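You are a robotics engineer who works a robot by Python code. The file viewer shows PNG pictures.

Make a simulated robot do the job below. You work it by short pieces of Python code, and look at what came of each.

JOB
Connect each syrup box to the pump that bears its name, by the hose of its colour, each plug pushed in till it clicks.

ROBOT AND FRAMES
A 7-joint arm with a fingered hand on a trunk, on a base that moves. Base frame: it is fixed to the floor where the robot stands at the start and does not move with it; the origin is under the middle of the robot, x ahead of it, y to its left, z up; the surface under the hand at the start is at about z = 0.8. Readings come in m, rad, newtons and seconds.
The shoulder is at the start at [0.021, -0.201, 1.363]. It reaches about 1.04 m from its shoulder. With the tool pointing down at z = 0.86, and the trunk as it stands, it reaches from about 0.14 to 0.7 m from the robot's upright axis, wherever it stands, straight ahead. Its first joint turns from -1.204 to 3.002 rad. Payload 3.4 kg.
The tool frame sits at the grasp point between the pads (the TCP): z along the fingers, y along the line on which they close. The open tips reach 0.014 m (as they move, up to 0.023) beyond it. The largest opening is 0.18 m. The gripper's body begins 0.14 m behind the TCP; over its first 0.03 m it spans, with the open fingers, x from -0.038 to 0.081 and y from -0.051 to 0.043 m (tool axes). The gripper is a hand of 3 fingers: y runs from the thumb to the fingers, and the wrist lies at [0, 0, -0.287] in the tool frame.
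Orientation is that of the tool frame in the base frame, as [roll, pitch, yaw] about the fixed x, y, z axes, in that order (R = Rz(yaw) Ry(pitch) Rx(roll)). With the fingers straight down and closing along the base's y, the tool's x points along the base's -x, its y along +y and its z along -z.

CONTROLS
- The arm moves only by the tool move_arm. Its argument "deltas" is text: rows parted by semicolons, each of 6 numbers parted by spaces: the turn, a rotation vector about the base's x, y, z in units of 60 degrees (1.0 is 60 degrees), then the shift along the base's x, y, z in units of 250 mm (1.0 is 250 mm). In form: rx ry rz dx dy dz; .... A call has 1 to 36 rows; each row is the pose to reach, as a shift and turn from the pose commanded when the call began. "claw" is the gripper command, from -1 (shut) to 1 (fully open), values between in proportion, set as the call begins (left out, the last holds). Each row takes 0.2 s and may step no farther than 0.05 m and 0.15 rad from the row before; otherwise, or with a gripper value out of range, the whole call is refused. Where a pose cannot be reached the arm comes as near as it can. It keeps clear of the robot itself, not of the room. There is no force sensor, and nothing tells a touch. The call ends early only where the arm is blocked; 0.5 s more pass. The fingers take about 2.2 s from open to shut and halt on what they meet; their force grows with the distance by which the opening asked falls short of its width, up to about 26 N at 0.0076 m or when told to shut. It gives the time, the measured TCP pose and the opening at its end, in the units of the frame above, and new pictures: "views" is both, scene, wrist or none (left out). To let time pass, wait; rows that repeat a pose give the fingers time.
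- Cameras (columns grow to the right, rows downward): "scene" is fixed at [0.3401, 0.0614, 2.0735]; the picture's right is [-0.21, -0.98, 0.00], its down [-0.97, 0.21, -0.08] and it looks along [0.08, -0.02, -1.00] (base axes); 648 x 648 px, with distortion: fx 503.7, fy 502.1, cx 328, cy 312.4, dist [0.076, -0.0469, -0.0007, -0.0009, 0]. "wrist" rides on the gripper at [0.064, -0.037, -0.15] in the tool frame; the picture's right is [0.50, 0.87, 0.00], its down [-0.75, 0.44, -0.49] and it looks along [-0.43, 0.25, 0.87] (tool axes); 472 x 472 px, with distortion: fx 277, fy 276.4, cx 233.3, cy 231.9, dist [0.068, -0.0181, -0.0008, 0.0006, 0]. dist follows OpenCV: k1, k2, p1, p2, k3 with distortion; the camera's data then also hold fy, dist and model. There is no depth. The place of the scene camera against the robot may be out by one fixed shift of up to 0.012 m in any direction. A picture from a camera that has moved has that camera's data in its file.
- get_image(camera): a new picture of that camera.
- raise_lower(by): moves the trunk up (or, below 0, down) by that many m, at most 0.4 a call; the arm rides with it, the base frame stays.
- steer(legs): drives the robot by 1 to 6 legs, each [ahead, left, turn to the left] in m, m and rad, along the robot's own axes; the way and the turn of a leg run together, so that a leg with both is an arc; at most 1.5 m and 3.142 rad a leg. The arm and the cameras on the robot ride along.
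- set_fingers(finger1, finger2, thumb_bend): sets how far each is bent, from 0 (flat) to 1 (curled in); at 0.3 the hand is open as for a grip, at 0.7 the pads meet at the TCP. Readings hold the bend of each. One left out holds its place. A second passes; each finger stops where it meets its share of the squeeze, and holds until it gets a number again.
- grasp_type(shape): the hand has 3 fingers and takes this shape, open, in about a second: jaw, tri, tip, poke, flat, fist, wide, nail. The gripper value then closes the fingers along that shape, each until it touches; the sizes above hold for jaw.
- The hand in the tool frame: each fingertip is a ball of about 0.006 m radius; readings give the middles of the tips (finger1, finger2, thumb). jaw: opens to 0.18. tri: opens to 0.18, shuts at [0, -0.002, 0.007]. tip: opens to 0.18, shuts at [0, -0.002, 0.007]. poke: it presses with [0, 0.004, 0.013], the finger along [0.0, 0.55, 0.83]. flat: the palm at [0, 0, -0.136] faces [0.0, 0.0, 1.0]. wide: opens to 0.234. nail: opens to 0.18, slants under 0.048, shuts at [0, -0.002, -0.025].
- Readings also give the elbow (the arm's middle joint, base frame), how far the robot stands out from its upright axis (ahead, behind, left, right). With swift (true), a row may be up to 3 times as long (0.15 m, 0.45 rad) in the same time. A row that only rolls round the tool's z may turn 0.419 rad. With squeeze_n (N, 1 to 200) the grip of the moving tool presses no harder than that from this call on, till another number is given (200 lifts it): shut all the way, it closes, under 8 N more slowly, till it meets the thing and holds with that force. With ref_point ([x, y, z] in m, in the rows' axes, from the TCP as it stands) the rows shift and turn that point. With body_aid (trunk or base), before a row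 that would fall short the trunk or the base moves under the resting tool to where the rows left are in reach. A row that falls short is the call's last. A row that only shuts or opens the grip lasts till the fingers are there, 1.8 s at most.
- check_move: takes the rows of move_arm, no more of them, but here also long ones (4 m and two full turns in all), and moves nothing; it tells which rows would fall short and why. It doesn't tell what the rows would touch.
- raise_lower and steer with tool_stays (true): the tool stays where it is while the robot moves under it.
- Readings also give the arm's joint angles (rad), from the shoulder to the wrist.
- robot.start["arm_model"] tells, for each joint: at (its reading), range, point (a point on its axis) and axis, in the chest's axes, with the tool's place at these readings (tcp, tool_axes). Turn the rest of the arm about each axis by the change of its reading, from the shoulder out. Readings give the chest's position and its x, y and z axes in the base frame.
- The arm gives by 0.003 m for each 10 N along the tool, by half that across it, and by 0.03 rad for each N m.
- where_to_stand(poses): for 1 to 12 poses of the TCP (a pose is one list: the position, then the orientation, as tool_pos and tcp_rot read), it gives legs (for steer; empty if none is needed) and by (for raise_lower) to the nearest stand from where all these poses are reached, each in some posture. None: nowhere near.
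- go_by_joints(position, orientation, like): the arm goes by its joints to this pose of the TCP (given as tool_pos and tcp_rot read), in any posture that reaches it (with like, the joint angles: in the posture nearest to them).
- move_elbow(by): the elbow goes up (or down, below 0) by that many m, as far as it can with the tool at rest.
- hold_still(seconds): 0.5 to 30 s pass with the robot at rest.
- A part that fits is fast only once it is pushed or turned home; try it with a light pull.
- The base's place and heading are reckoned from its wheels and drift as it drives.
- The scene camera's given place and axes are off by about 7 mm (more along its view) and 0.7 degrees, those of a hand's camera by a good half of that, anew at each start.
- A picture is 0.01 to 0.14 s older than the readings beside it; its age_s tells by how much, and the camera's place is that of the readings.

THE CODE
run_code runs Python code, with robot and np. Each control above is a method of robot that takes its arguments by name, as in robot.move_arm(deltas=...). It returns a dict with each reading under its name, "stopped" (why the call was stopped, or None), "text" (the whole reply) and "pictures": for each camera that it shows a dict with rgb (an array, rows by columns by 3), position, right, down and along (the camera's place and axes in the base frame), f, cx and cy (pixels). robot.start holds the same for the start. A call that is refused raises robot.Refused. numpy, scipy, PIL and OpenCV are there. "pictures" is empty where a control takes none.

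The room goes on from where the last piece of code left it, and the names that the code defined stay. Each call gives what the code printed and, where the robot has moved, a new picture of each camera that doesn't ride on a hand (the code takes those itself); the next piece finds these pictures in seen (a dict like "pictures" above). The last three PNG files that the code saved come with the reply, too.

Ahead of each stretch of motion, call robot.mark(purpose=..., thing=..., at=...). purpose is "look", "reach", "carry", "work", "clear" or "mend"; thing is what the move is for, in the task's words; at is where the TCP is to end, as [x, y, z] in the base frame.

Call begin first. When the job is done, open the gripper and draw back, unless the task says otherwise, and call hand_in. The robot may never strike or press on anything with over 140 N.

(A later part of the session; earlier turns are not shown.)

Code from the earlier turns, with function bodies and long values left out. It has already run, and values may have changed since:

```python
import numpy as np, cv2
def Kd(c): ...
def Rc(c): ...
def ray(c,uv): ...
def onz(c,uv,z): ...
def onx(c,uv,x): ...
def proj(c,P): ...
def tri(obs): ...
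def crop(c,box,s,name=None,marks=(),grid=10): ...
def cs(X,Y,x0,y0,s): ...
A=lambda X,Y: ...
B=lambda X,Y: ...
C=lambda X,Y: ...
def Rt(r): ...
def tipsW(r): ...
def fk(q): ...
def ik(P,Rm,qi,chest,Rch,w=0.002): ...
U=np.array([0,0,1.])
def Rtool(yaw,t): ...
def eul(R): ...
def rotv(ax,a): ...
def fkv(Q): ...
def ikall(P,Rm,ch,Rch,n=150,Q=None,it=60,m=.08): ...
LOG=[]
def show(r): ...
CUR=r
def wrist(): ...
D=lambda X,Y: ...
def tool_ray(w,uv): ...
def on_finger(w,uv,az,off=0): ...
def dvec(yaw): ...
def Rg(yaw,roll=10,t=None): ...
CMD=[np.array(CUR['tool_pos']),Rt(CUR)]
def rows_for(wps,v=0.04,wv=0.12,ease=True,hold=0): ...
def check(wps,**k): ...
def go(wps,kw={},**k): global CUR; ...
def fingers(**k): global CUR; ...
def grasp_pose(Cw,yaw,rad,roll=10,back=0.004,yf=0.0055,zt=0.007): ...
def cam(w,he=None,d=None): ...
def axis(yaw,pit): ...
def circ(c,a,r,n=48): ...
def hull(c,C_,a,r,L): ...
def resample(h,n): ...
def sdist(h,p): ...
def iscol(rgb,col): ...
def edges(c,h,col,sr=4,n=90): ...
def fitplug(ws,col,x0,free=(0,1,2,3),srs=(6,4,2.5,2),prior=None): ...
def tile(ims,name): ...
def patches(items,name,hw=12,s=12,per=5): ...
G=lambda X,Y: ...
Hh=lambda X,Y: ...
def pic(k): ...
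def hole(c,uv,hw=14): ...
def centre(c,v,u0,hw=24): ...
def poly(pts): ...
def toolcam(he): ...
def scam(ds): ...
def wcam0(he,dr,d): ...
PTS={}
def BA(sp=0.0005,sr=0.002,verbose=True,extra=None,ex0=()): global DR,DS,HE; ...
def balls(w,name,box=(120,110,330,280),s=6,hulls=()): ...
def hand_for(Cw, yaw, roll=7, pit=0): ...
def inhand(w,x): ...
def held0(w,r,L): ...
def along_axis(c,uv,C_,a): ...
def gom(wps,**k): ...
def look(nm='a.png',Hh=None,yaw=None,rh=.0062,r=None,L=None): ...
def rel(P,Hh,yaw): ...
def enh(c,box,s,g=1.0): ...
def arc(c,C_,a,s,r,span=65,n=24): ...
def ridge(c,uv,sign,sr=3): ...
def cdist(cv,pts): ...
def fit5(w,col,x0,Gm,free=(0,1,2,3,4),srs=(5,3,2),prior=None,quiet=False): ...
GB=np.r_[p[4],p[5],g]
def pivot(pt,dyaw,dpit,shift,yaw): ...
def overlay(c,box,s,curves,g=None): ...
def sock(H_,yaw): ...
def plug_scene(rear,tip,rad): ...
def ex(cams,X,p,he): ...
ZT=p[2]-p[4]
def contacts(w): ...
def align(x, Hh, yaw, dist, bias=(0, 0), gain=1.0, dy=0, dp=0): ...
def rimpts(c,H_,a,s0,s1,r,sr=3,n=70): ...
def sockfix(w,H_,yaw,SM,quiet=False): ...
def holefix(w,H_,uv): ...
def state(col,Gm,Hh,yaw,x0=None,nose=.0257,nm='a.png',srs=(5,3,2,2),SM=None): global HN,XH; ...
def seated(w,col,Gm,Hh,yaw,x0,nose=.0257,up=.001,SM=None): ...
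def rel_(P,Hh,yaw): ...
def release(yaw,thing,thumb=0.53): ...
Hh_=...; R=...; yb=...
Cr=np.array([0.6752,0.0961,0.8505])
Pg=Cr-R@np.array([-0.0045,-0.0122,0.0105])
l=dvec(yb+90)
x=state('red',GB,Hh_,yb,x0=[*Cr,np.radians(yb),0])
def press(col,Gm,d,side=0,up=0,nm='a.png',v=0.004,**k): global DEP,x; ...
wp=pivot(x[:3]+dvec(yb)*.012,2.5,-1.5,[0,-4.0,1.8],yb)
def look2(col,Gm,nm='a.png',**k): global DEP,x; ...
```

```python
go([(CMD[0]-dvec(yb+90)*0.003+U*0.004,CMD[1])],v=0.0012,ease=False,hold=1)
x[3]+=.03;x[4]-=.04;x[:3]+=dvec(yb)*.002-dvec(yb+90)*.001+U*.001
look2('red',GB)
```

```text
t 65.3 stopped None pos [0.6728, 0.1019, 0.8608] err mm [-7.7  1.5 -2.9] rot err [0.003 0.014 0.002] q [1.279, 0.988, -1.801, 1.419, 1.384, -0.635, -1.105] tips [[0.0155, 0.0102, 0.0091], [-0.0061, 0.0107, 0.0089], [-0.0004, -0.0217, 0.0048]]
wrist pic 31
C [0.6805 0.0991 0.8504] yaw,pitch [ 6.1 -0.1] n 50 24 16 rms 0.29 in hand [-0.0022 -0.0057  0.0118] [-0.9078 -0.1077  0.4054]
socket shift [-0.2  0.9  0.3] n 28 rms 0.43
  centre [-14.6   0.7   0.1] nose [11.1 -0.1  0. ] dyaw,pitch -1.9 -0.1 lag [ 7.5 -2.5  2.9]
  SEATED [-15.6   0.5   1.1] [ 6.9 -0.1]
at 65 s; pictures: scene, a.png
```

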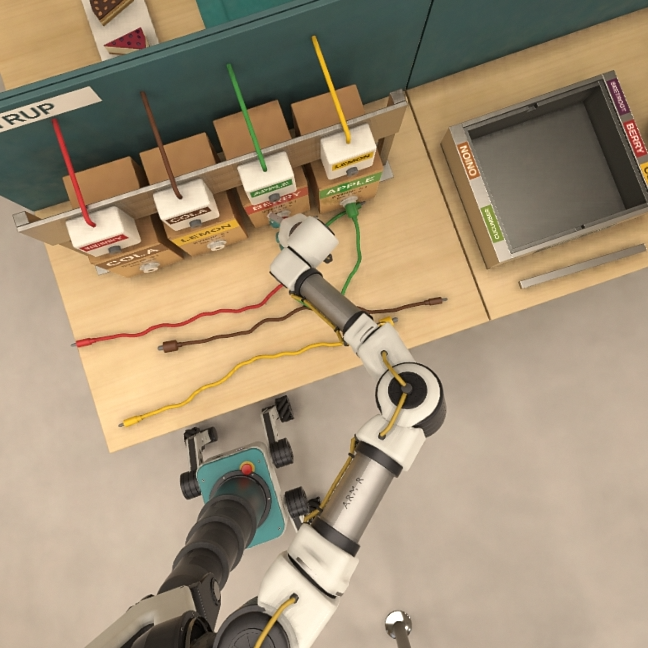

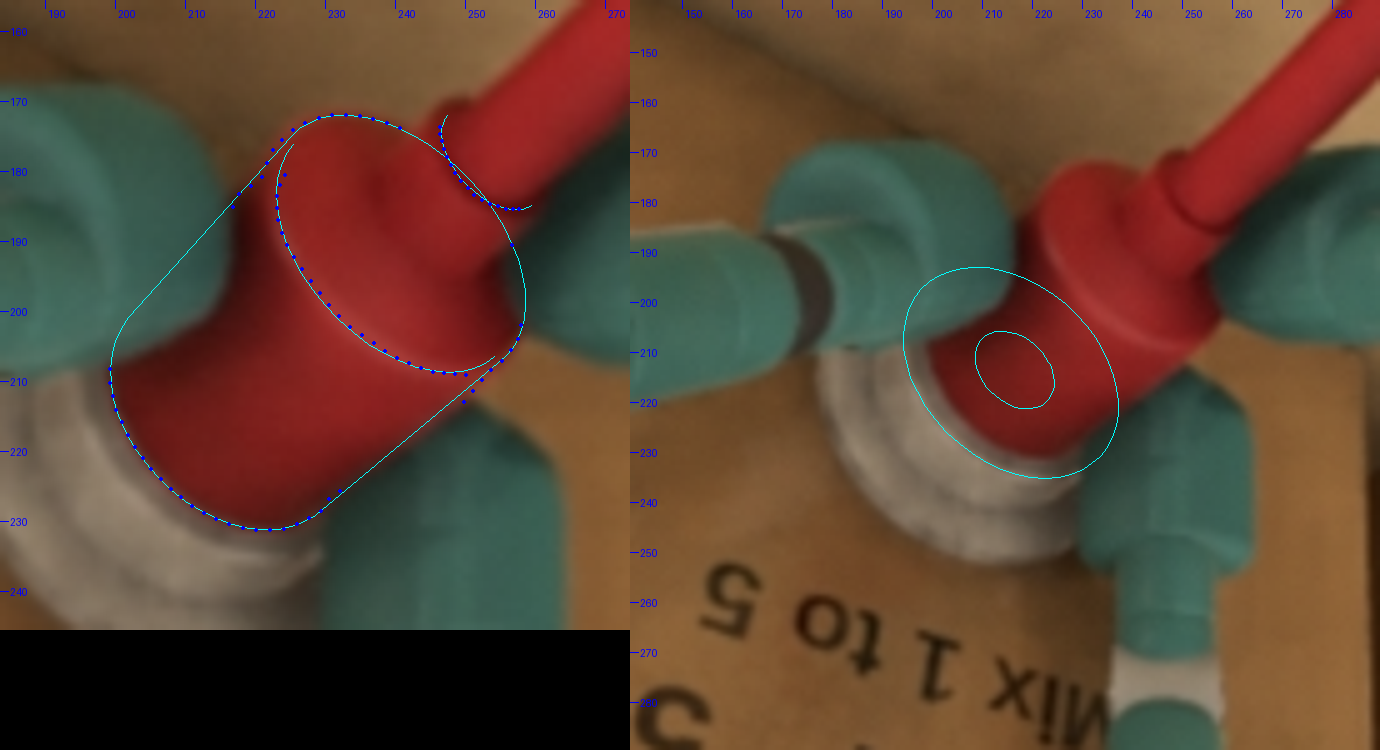

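```python
x[:3]-=dvec(yb)*.0
press('red',GB,-0.0125,side=0.003,up=-0.003,v=0.005)
c=cam(LOG[27]);D2=lambda X,Y:cs(X,Y,0,0,2)
GH=np.array([onz(c,D2(*u),ZT+.0045) for u in((20,33),(100,73),(230,100),(330,141),(400,147),(480,141),(600,148),(690,122),(760,60),(810,0))]);print(GH,np.degrees(np.arctan2(*(-np.diff(GH,axis=0))[:,[1,0]].T)).round())
xs_,_=fitplug([LOG[21],LOG[25]],'green',[*onz(cam(LOG[25]),(204,152),ZT+.0085),np.radians(-78),0,.0085,.032],free=(0,1,3),srs=(5,3))
# hand model as spheres
def hand_spheres(P,R,rho=(.013,.013,.045)):
    out=[]
    for az,ro in zip((30,150,-90),rho):
        e=np.array([np.cos(np.radians(az)),np.sin(np.radians(az)),0]);f=(ro-.013)/.032
        pts=np.array([(ro,.007,.006),(ro+.011-.005*f,-.002,.011),(.041+.016*f,-.025,.008),(.058+.013*f,-.071,.011),(.03,-.136,.012)])
        for i in range(4):
            for t in np.linspace(0,1,4,endpoint=False):
                q=pts[i]*(1-t)+pts[i+1]*t;out.append([*(q[0]*e+q[1]*U),q[2]])
    for z in(-.18,-.23,-.287): out.append([0,0,z,.05])
    out.append([.064,-.037,-.15,.02]);o=np.array(out);return o[:,:3]@R.T+P,o[:,3]
def rack_gap(P,R,**k):
    S,r=hand_spheres(P,R,**k);n=dvec(7)
    face=np.where(S[:,2]>0.99,n@np.array([0.6978,-0.0661,0])+0.0,np.where(S[:,1]>0.015,n@PTS['beBL'],n@PTS['apBL']))
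    g=face-S@n-r;return round(g.min(),4),round((S[:,2]-r-ZT).min(),4)
def obst_gap(P,R,O,ro,**k):
    S,r=hand_spheres(P,R,**k);return round((np.linalg.norm(S[:,None]-O[None],axis=2)-r[:,None]-ro).min(),4)
def hosefrom(H_,yaw): 
    s=np.linspace(0,.17,35);return np.array([H_-dvec(yaw)*t-U*(0.044*np.clip((t-.045)/.12,0,1)**1.5) for t in s]),np.where(s<.031,.0134,.005)
for i,f_ in((2,.0),(2,.5),(3,0)):
    Cc=GH[i]*(1-f_)+GH[i+1]*f_
    for yw,t,ro in((-58,12,8),(-58,8,12),(-45,14,6)):
        R=Rg(yw,ro,t);P=Cc+U*.002-R@np.array([0,-.007,.007])
        print(Cc,yw,t,ro,rack_gap(P,R,rho=(.013,.013,.03)),obst_gap(P,R,*hosefrom(PTS['beHole'],8),rho=(.013,.013,.03)),obst_gap(P,R,*hosefrom(PTS['apHole'],6),rho=(.013,.013,.03)))
```

```text
t 66.9 stopped None pos [0.6683, 0.1007, 0.8601] err mm [ 0.5 -1.  -0.6] rot err [ 0.001 -0.003  0.004] q [1.271, 1.018, -1.803, 1.47, 1.318, -0.616, -1.051] tips [[0.0098, 0.0097, 0.009], [-0.0103, 0.0112, 0.0085], [-0.0008, -0.022, 0.0064]]
wrist pic 32
C [0.6809 0.0984 0.85  ] yaw,pitch [ 5.1 -0.2] n 49 22 16 rms 0.35 in hand [-0.0066 -0.0062  0.0136] [-0.899  -0.129   0.4186]
socket shift [ 0.1 -0.2 -0. ] n 29 rms 0.23
  centre [-14.6   1.    0. ] nose [11.  -0.3 -0.1] dyaw,pitch -2.9 -0.2 lag [-0.4  1.   0.6]
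  SEATED [-15.8   0.8   1.1] [ 6.2 -0.2]
[[ 0.6949 -0.0592  0.806 ]
 [ 0.6902 -0.0369  0.806 ]
 [ 0.6687  0.0002  0.806 ]
 [ 0.6579  0.0327  0.806 ]
 [ 0.6429  0.0533  0.806 ]
 [ 0.6227  0.0741  0.806 ]
 [ 0.5979  0.1076  0.806 ]
 [ 0.5744  0.1237  0.806 ]
 [ 0.5521  0.1248  0.806 ]
 [ 0.5368  0.122   0.806 ]] [-78. -60. -72. -54. -46. -54. -35.  -3.  10.]
green C [ 0.6995 -0.0827  0.81  ] yaw,pitch [-74.7   0. ] r,L [0.0085 0.032 ] n [44, 62] rms 0.8
[0.6687 0.0002 0.806 ] -58 12 8 (np.float64(-0.0118), np.float64(-0.0027)) 0.0127 0.0362
[0.6687 0.0002 0.806 ] -58 8 12 (np.float64(-0.009), np.float64(-0.0043)) 0.0208 0.0313
[0.6687 0.0002 0.806 ] -45 14 6 (np.float64(-0.0159), np.float64(-0.0019)) 0.017 0.0344
[0.6633 0.0165 0.806 ] -58 12 8 (np.float64(-0.0084), np.float64(-0.0027)) 0.0005 0.0519
[0.6633 0.0165 0.806 ] -58 8 12 (np.float64(-0.0056), np.float64(-0.0043)) 0.0073 0.0471
[0.6633 0.0165 0.806 ] -45 14 6 (np.float64(-0.0125), np.float64(-0.0019)) 0.0039 0.051
[0.6579 0.0327 0.806 ] -58 12 8 (np.float64(0.0108), np.float64(-0.0027)) -0.0073 0.0681
[0.6579 0.0327 0.806 ] -58 8 12 (np.float64(-0.0022), np.float64(-0.0043)) -0.0029 0.0632
[0.6579 0.0327 0.806 ] -45 14 6 (np.float64(0.0078), np.float64(-0.0019)) -0.0085 0.0677
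at 67 s; pictures: scene, a.png, fit.png
```

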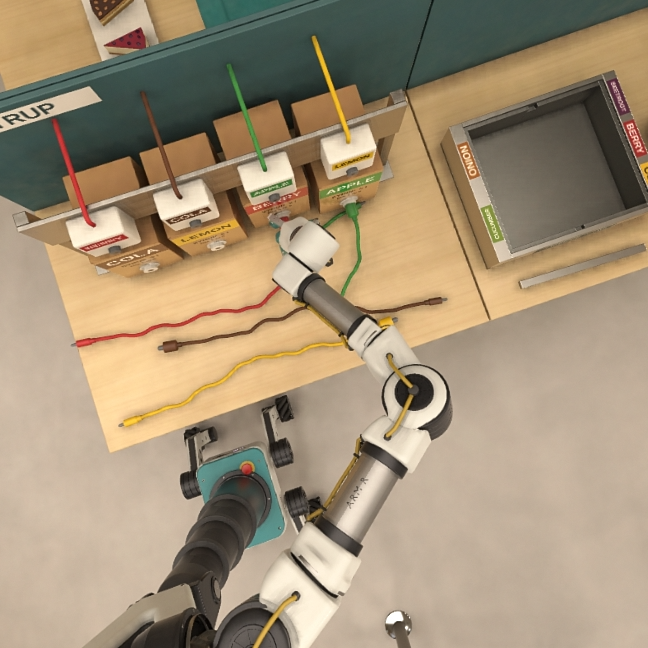

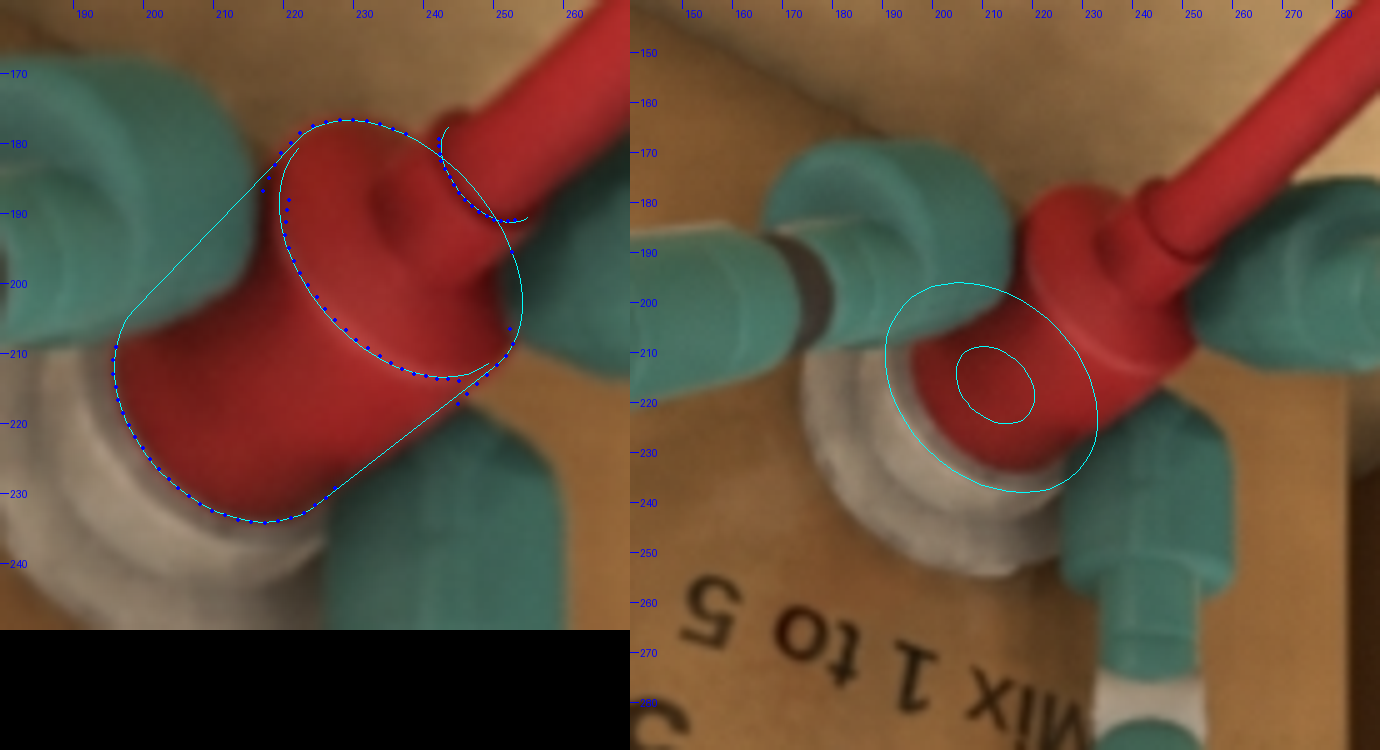

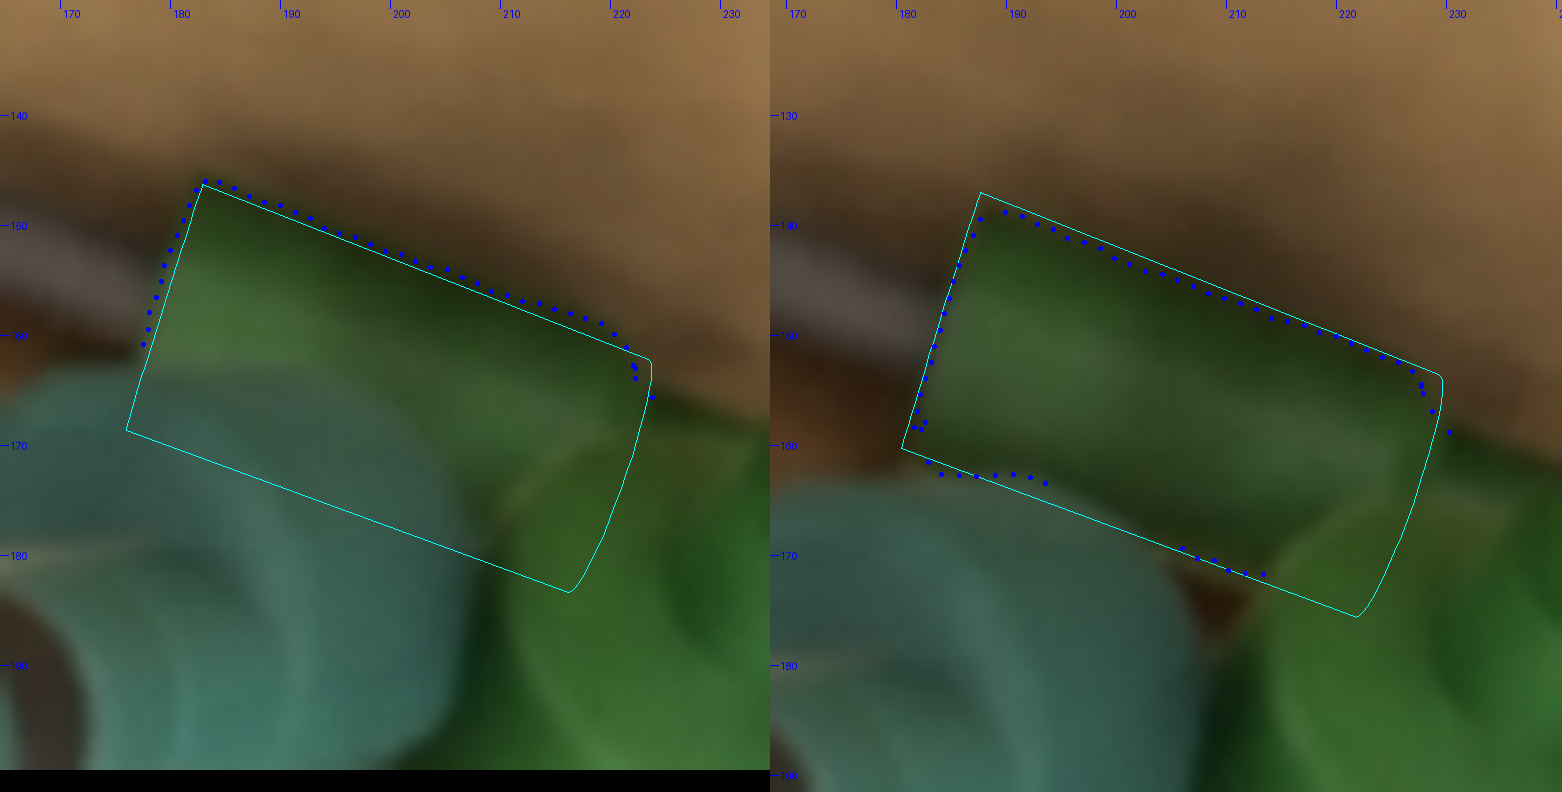

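```python
press('red',GB,-0.004,v=0.004)
Cc=np.array([0.6605,0.024,ZT+.0045]);Rh=Rg(-3,0,14);rho=(.02,.02,.02)
Ph=Cc+U*0.0055-Rh@np.array([-.0027,.0015,.007])
print(Ph,rack_gap(Ph,Rh,rho=rho),obst_gap(Ph,Rh,*hosefrom(PTS['beHole'],8),rho=rho),obst_gap(Ph,Rh,*hosefrom(PTS['apHole'],6),rho=rho))
S_,r_=hand_spheres(Ph,Rh,rho);print(S_[[0,16,32]],S_[[0,16,32],2]-ZT)
if DEP[0]>-17.5:
    wps=release(yb,'big plug of the red hose in the BERRY box',thumb=0.55)
    wps+=[(np.array([0.635,0.06,0.905]),Rg(2,3,20)),(Ph-Rh[:,2]*0.06,Rh)]
    robot.mark(purpose='mend',thing='green hose, its small plug stuck under the APPLE socket',at=[float(v) for v in Ph])
    go(wps,v=0.03)
    w=wrist();crop(w,(0,0,472,472),2,'b.png',grid=20,marks=proj(cam(w),GH))
```

```text
t 67.6 stopped None pos [0.6658, 0.1024, 0.8603] err mm [ 2.   1.3 -0.4] rot err [ 0.004 -0.006  0.005] q [1.269, 1.026, -1.803, 1.485, 1.306, -0.613, -1.038] tips [[0.0083, 0.0091, 0.0087], [-0.0125, 0.0083, 0.0075], [0.0004, -0.0243, 0.0063]]
wrist pic 33
C [0.6803 0.0985 0.8495] yaw,pitch [ 5.  -0.2] n 47 19 16 rms 0.32 in hand [-0.0077 -0.0083  0.0147] [-0.8977 -0.1317  0.4205]
socket shift [-0.6  0.1 -0.6] n 26 rms 0.7
  centre [-14.6   0.9   0.1] nose [11.1 -0.4  0. ] dyaw,pitch -3.0 -0.2 lag [-2.2 -1.   0.4]
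  SEATED [-15.6   0.8   1. ] [ 6.1 -0.1]
[0.6561 0.0227 0.8176] (np.float64(0.0114), np.float64(-0.0008)) 0.0231 0.0295
[[0.6415 0.0335 0.8067]
 [0.6751 0.0317 0.815 ]
 [0.6568 0.0027 0.8108]] [0.0052 0.0135 0.0093]
t 68.9 None pos [0.6636, 0.103, 0.8618] bend [0.67, 0.67, 0.55] w 0.0329 tips [[0.0083, 0.0091, 0.0087], [-0.0119, 0.0068, 0.0077], [0.0003, -0.0373, 0.0055]]
t 71.9 stopped None pos [0.6407, 0.024, 0.8758] err mm [-0.9  0.5 -0.1] rot err [ 0.005 -0.006  0.005] q [1.346, 1.026, -1.817, 1.431, 1.328, -0.916, -0.873] tips [[0.0112, 0.0061, 0.0081], [-0.0109, 0.0059, 0.0074], [-0.0002, -0.0401, 0.0067]]
wrist pic 34
at 72 s; pictures: scene, a.png, b.png
```

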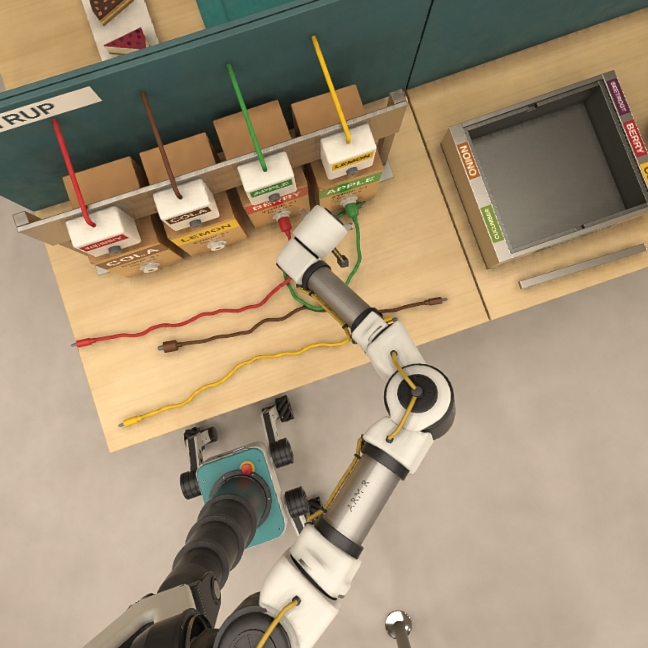

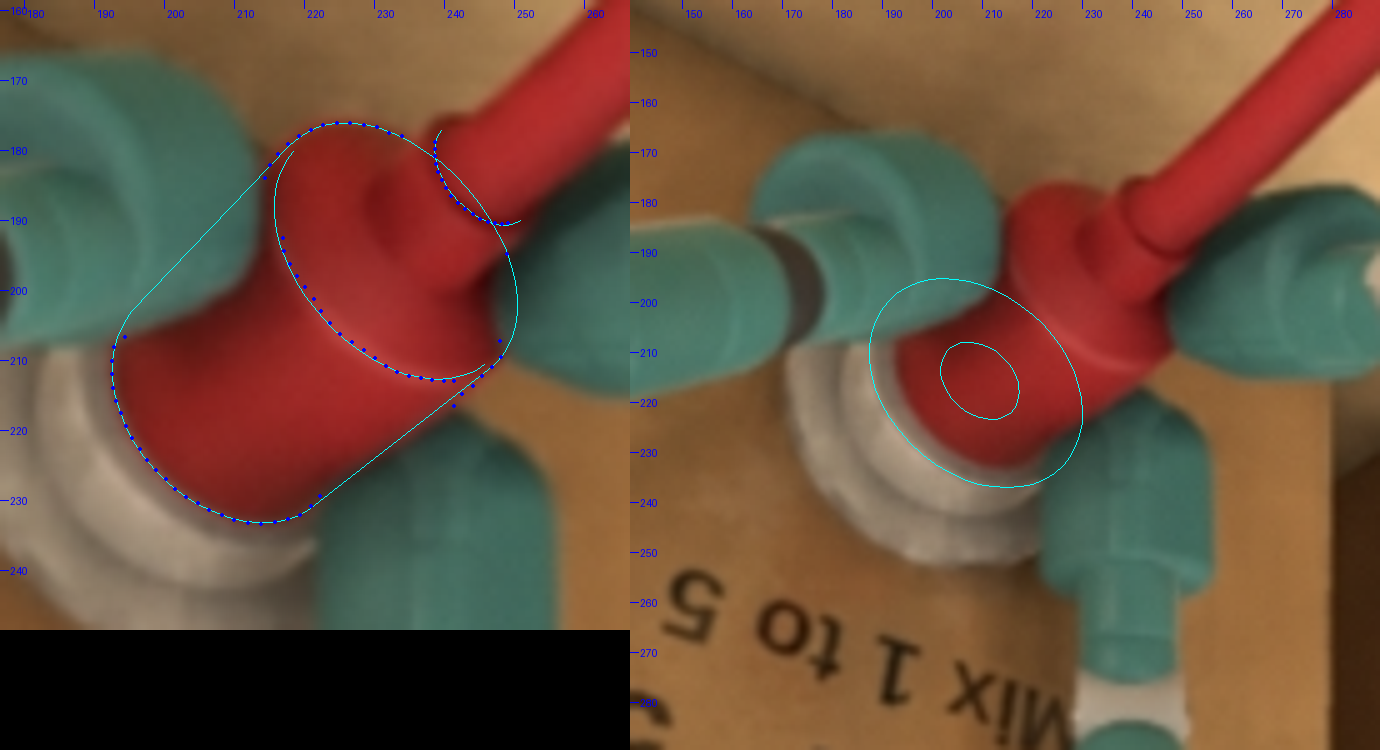

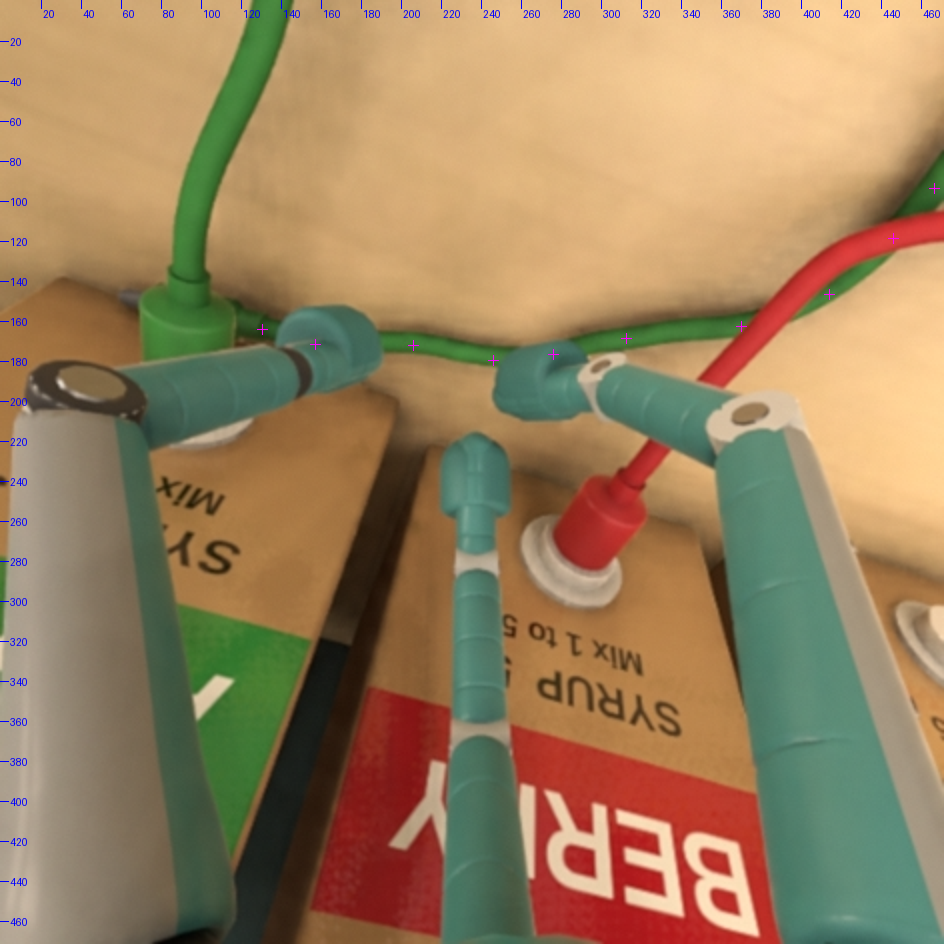

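```python
Ph2=Ph+np.array([-.001,0,.0013])
gom([(Ph2-Rh[:,2]*0.025,Rh),(Ph2,Rh)],v=0.018,kw=dict(claw=-0.68));print(rel(np.array(CUR['tool_pos']),Ph2,0))
w=wrist();balls(w,'a.png',box=(130,130,330,280))
```

```text
t 73.4 stopped None pos [0.6563, 0.0221, 0.8196] err mm [ 0.3 -0.1  0.6] rot err [-0.001 -0.001  0.004] q [1.267, 0.911, -1.841, 1.241, 1.374, -0.82, -0.932] tips [[0.0179, 0.0094, 0.007], [-0.0165, 0.0102, 0.0071], [-0.0003, -0.0216, 0.0075]]
[ 1.2 -0.6  0.7]
wrist pic 35
at 73 s; pictures: scene, a.png
```

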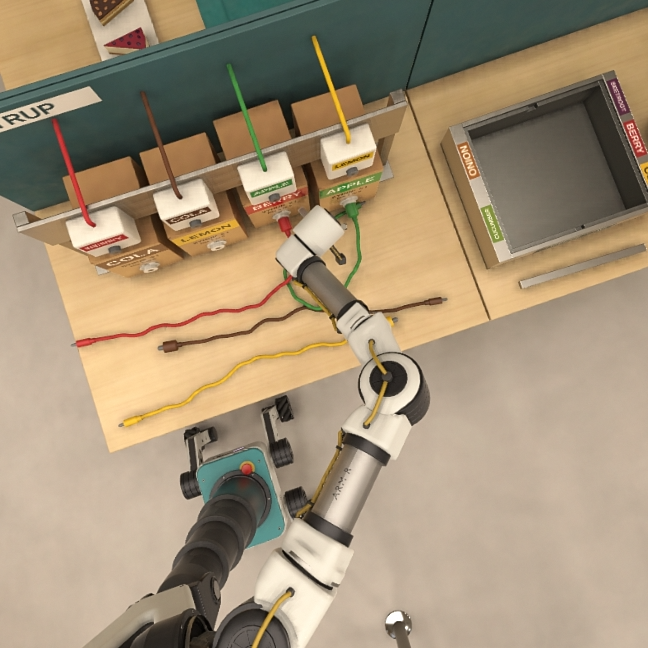

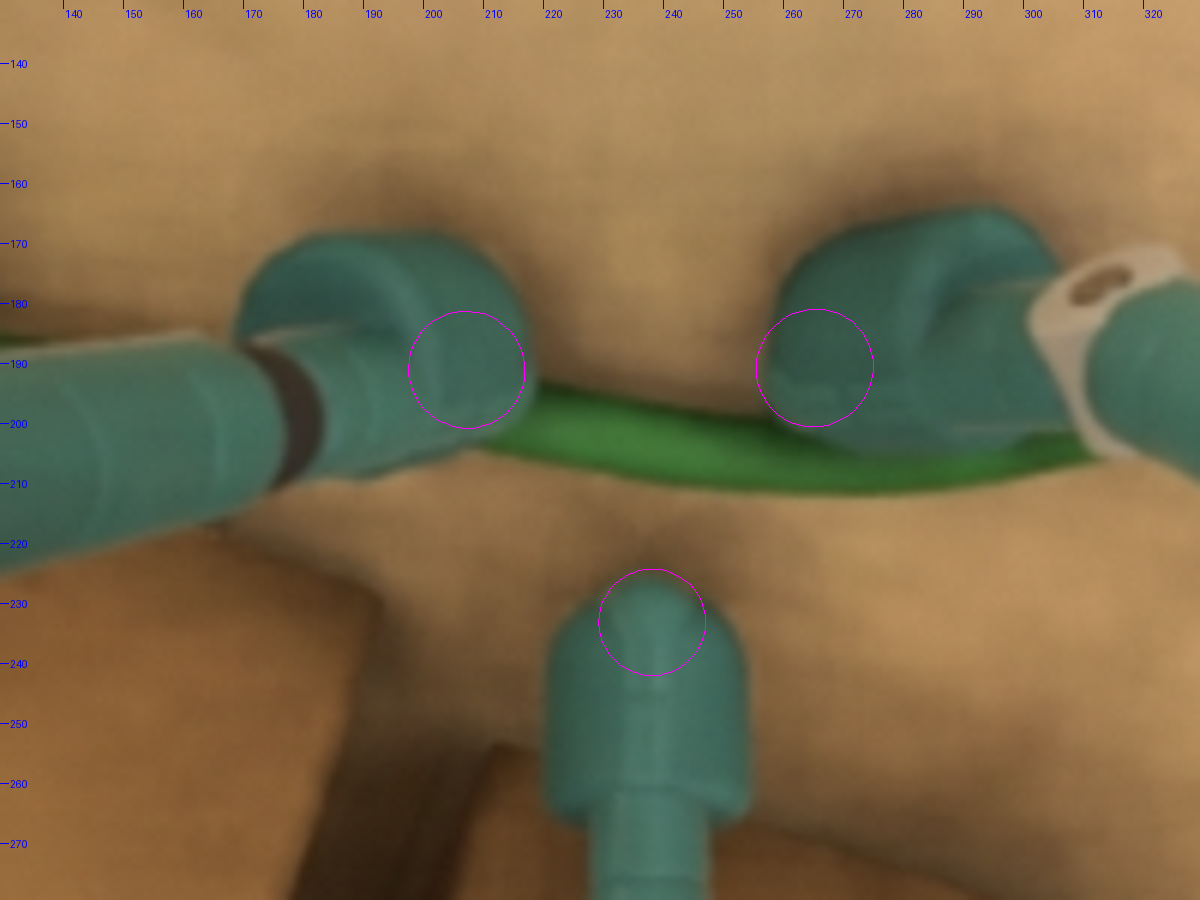

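```python
go([(CMD[0]-U*0.0025-dvec(0)*.001,CMD[1])],ease=False,hold=3,kw=dict(claw=-1,squeeze_n=8));print(CUR['grip_width'])
w=wrist();balls(w,'a.png',box=(130,130,330,280))
if CUR['grip_width']>0.002:
    z=CMD[0][2]+0.002
    Pe=np.array([0.52,0.028,z])
    robot.mark(purpose='mend',thing='green hose, to bring its small plug into the open',at=[float(v) for v in Pe])
    go([(np.array([0.60,0.03,z]),Rg(8,0,14)),(Pe,Rg(30,0,14))],v=0.02)
    w=wrist();crop(w,(0,0,472,472),2,'b.png',grid=20)
```

```text
t 74.8 stopped None pos [0.655, 0.0214, 0.8177] err mm [-0.  -0.8  1.2] rot err [-0.001 -0.003  0.004] q [1.262, 0.911, -1.841, 1.237, 1.372, -0.815, -0.932] tips [[0.0041, 0.0037, 0.0082], [-0.0105, 0.0061, 0.0091], [0.0001, -0.0061, 0.0093]]
0.0
wrist pic 36
at 75 s; pictures: scene, a.png
```

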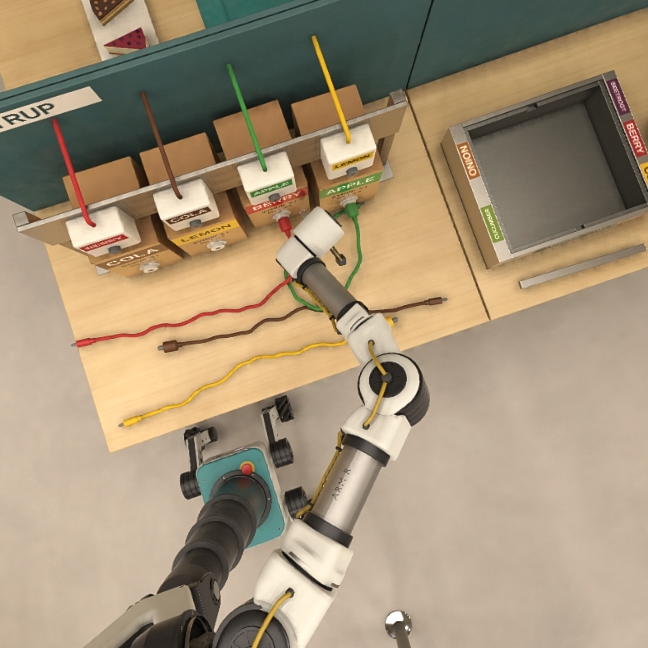

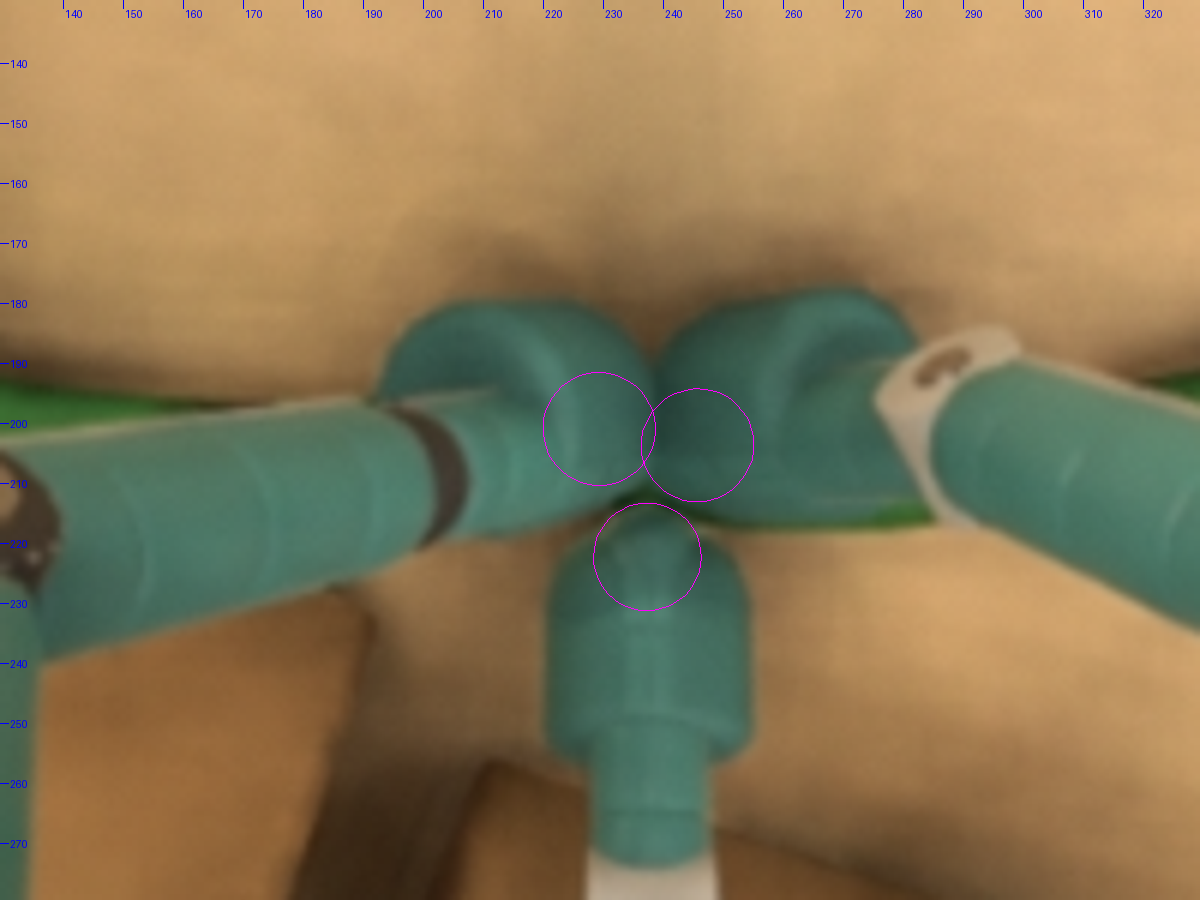

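```python
z=CMD[0][2]+0.001
Pe=np.array([0.52,0.028,z])
robot.mark(purpose='mend',thing='green hose, to bring its small plug into the open',at=[float(v) for v in Pe])
go([(np.array([0.60,0.03,z]),Rg(8,0,14)),(Pe,Rg(30,0,14))],v=0.02)
w=wrist();crop(w,(0,0,472,472),2,'b.png',grid=20)
```

```text
t 77.3 stopped None pos [0.521, 0.0293, 0.8177] err mm [1.  1.3 0.2] rot err [ 0.002 -0.003 -0.001] q [1.223, 1.241, -1.868, 1.707, 1.271, -0.728, -1.37] tips [[0.0041, 0.0037, 0.0082], [-0.0095, 0.0046, 0.008], [0.0001, -0.0036, 0.0064]]
wrist pic 37
at 77 s; pictures: scene, b.png
```

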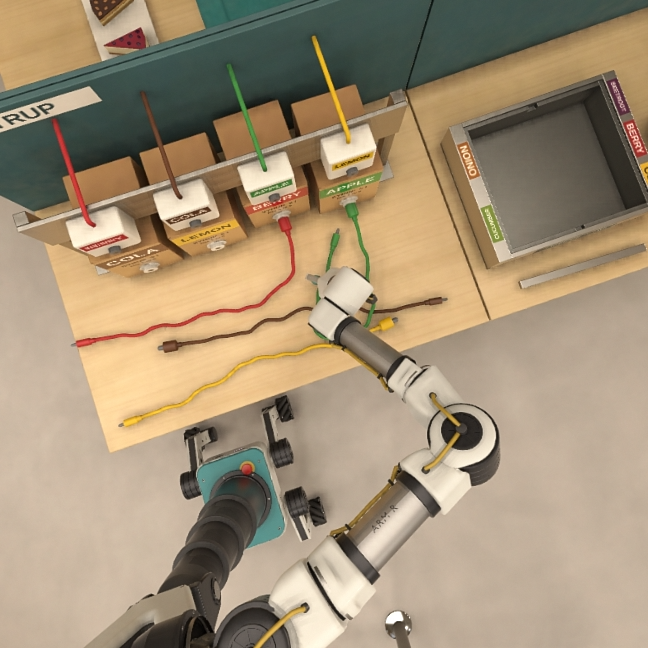

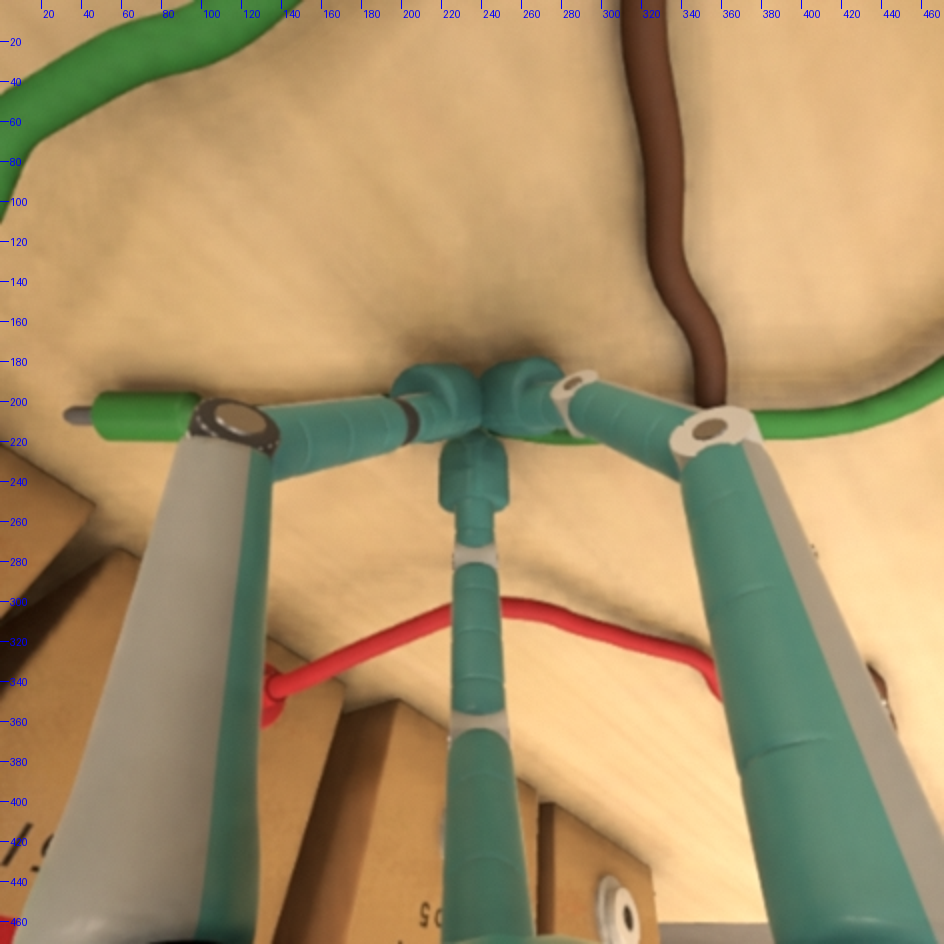

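```python
w=LOG[37];c=cam(w)
a_,b_=onz(c,D2(200,417),ZT+.0085),onz(c,D2(94,416),ZT+.0085);ys=np.degrees(np.arctan2(*(b_-a_)[[1,0]]));print(a_,b_,ys,np.linalg.norm(a_-b_),onz(c,D2(63,415),ZT+.0085))
Cs=b_-dvec(ys)*.0155
robot.mark(purpose='reach',thing='small plug of the green hose',at=[float(v) for v in Cs])
fingers(finger1=0.675,finger2=0.675,thumb_bend=0.57)
Pg,R=grasp_pose(Cs,ys,.0085,roll=7,back=0.004,yf=0.0045,zt=0.0085)
print(rack_gap(Pg,R,rho=(.012,.012,.036)),obst_gap(Pg,R,*hosefrom(PTS['beHole'],8),rho=(.012,.012,.036)),obst_gap(Pg,R,*hosefrom(PTS['apHole'],6),rho=(.012,.012,.036)))
Pp=Pg-0.045*R[:,2]+[0,0,0.003]
go([(CMD[0]+[0,0,0.025],CMD[1]),(np.array([0.56,0.012,0.872]),Rg(0,4,21)),(Pp,R)],v=0.03,kw=dict(squeeze_n=200))
w=wrist();crop(w,(0,0,472,472),2,'a.png',grid=20)
xs,Es=fitplug([LOG[37],w],'green',[*Cs,np.radians(ys),0,.0085,.031],free=(0,1,2,3,5,6),prior=lambda z:np.array([(z[2]-z[5]-ZT)/.0002]))
```

```text
[ 0.6096 -0.01    0.81  ] [ 0.6447 -0.0271  0.81  ] -26.0353053725242 0.03905578539693394 [ 0.6549 -0.0324  0.81  ]
t 78.7 None pos [0.5209, 0.0293, 0.8174] bend [0.67, 0.67, 0.63] w 0.0141 tips [[0.0112, 0.006, 0.0076], [-0.0119, 0.0067, 0.0073], [-0.0004, -0.0207, 0.0065]]
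(np.float64(0.0431), np.float64(0.0004)) 0.0333 0.0141
t 81.6 stopped None pos [0.6074, -0.0037, 0.8625] err mm [0.2 0.5 1. ] rot err [ 0.004 -0.     0.002] q [1.175, 1.208, -1.803, 1.684, 0.759, -0.759, -0.03] tips [[0.0112, 0.006, 0.0076], [-0.0106, 0.0066, 0.0072], [0.0001, -0.0368, 0.0067]]
wrist pic 38
green C [ 0.6287 -0.019   0.8099] yaw,pitch [-26.2   0. ] r,L [0.0084 0.0236] n [85, 0] rms 0.45
at 82 s; pictures: scene, a.png, fit.png
```

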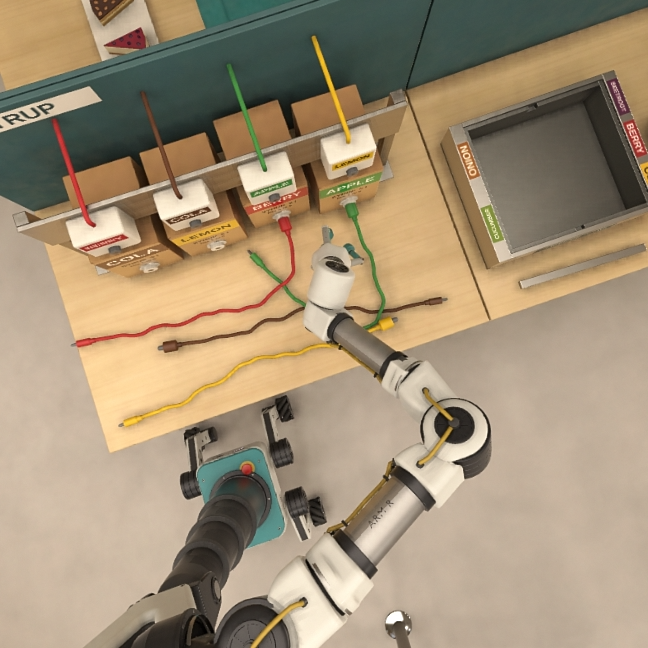

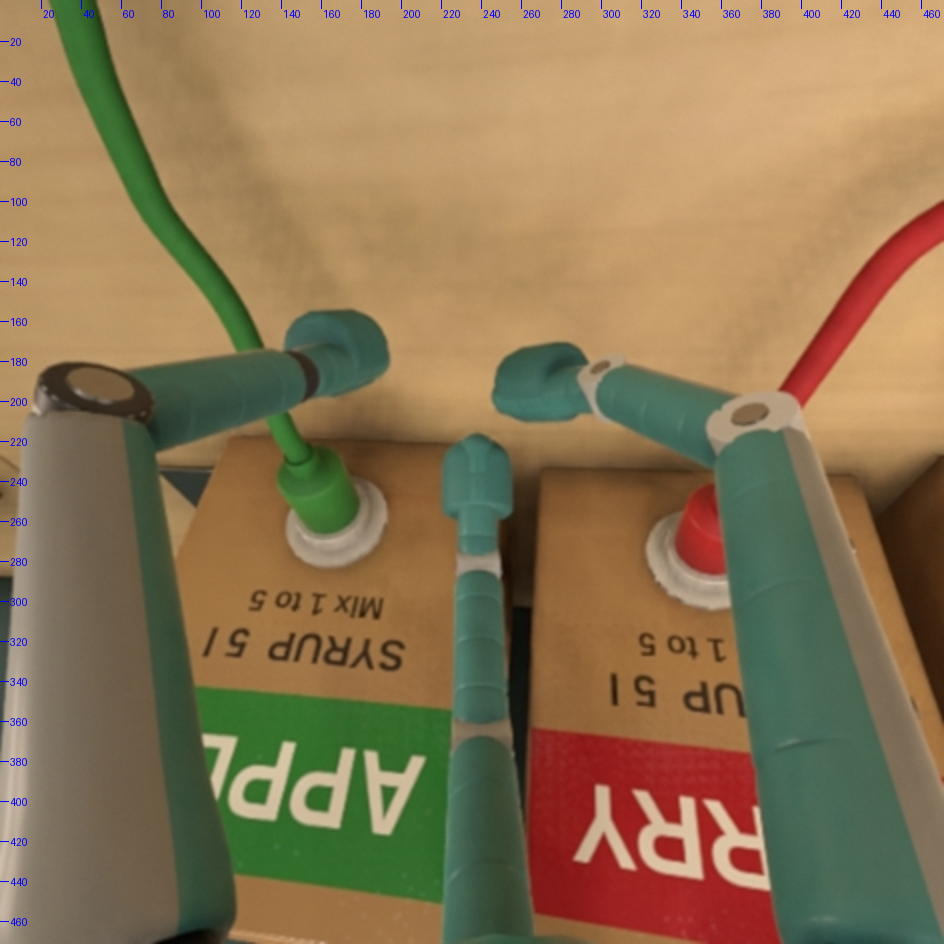

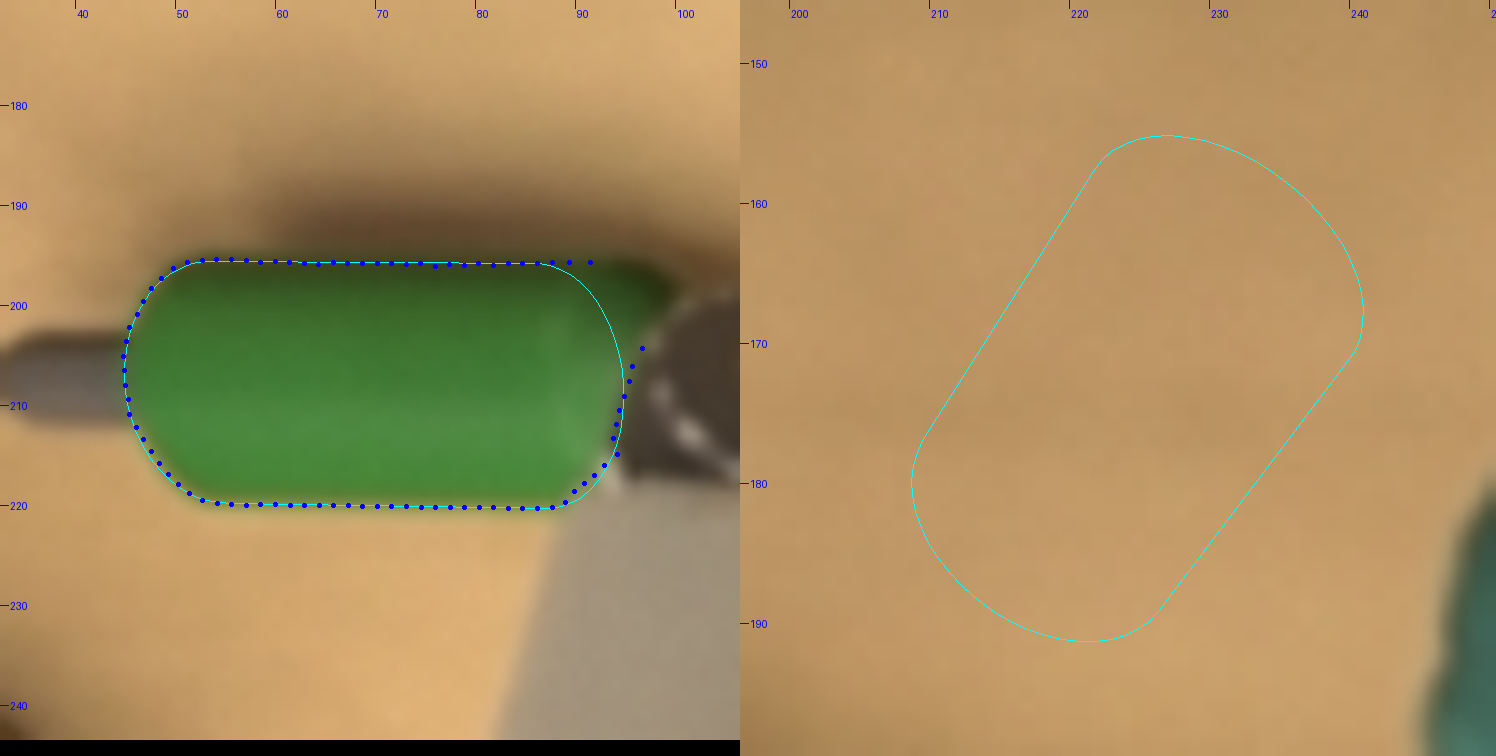

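```python
S1=seen['scene'];crop(S1,(235,235,405,345),7,'a.png');crop(S1,(55,320,155,440),8,'b.png')
```

```text
at 82 s; pictures: a.png, b.png
```

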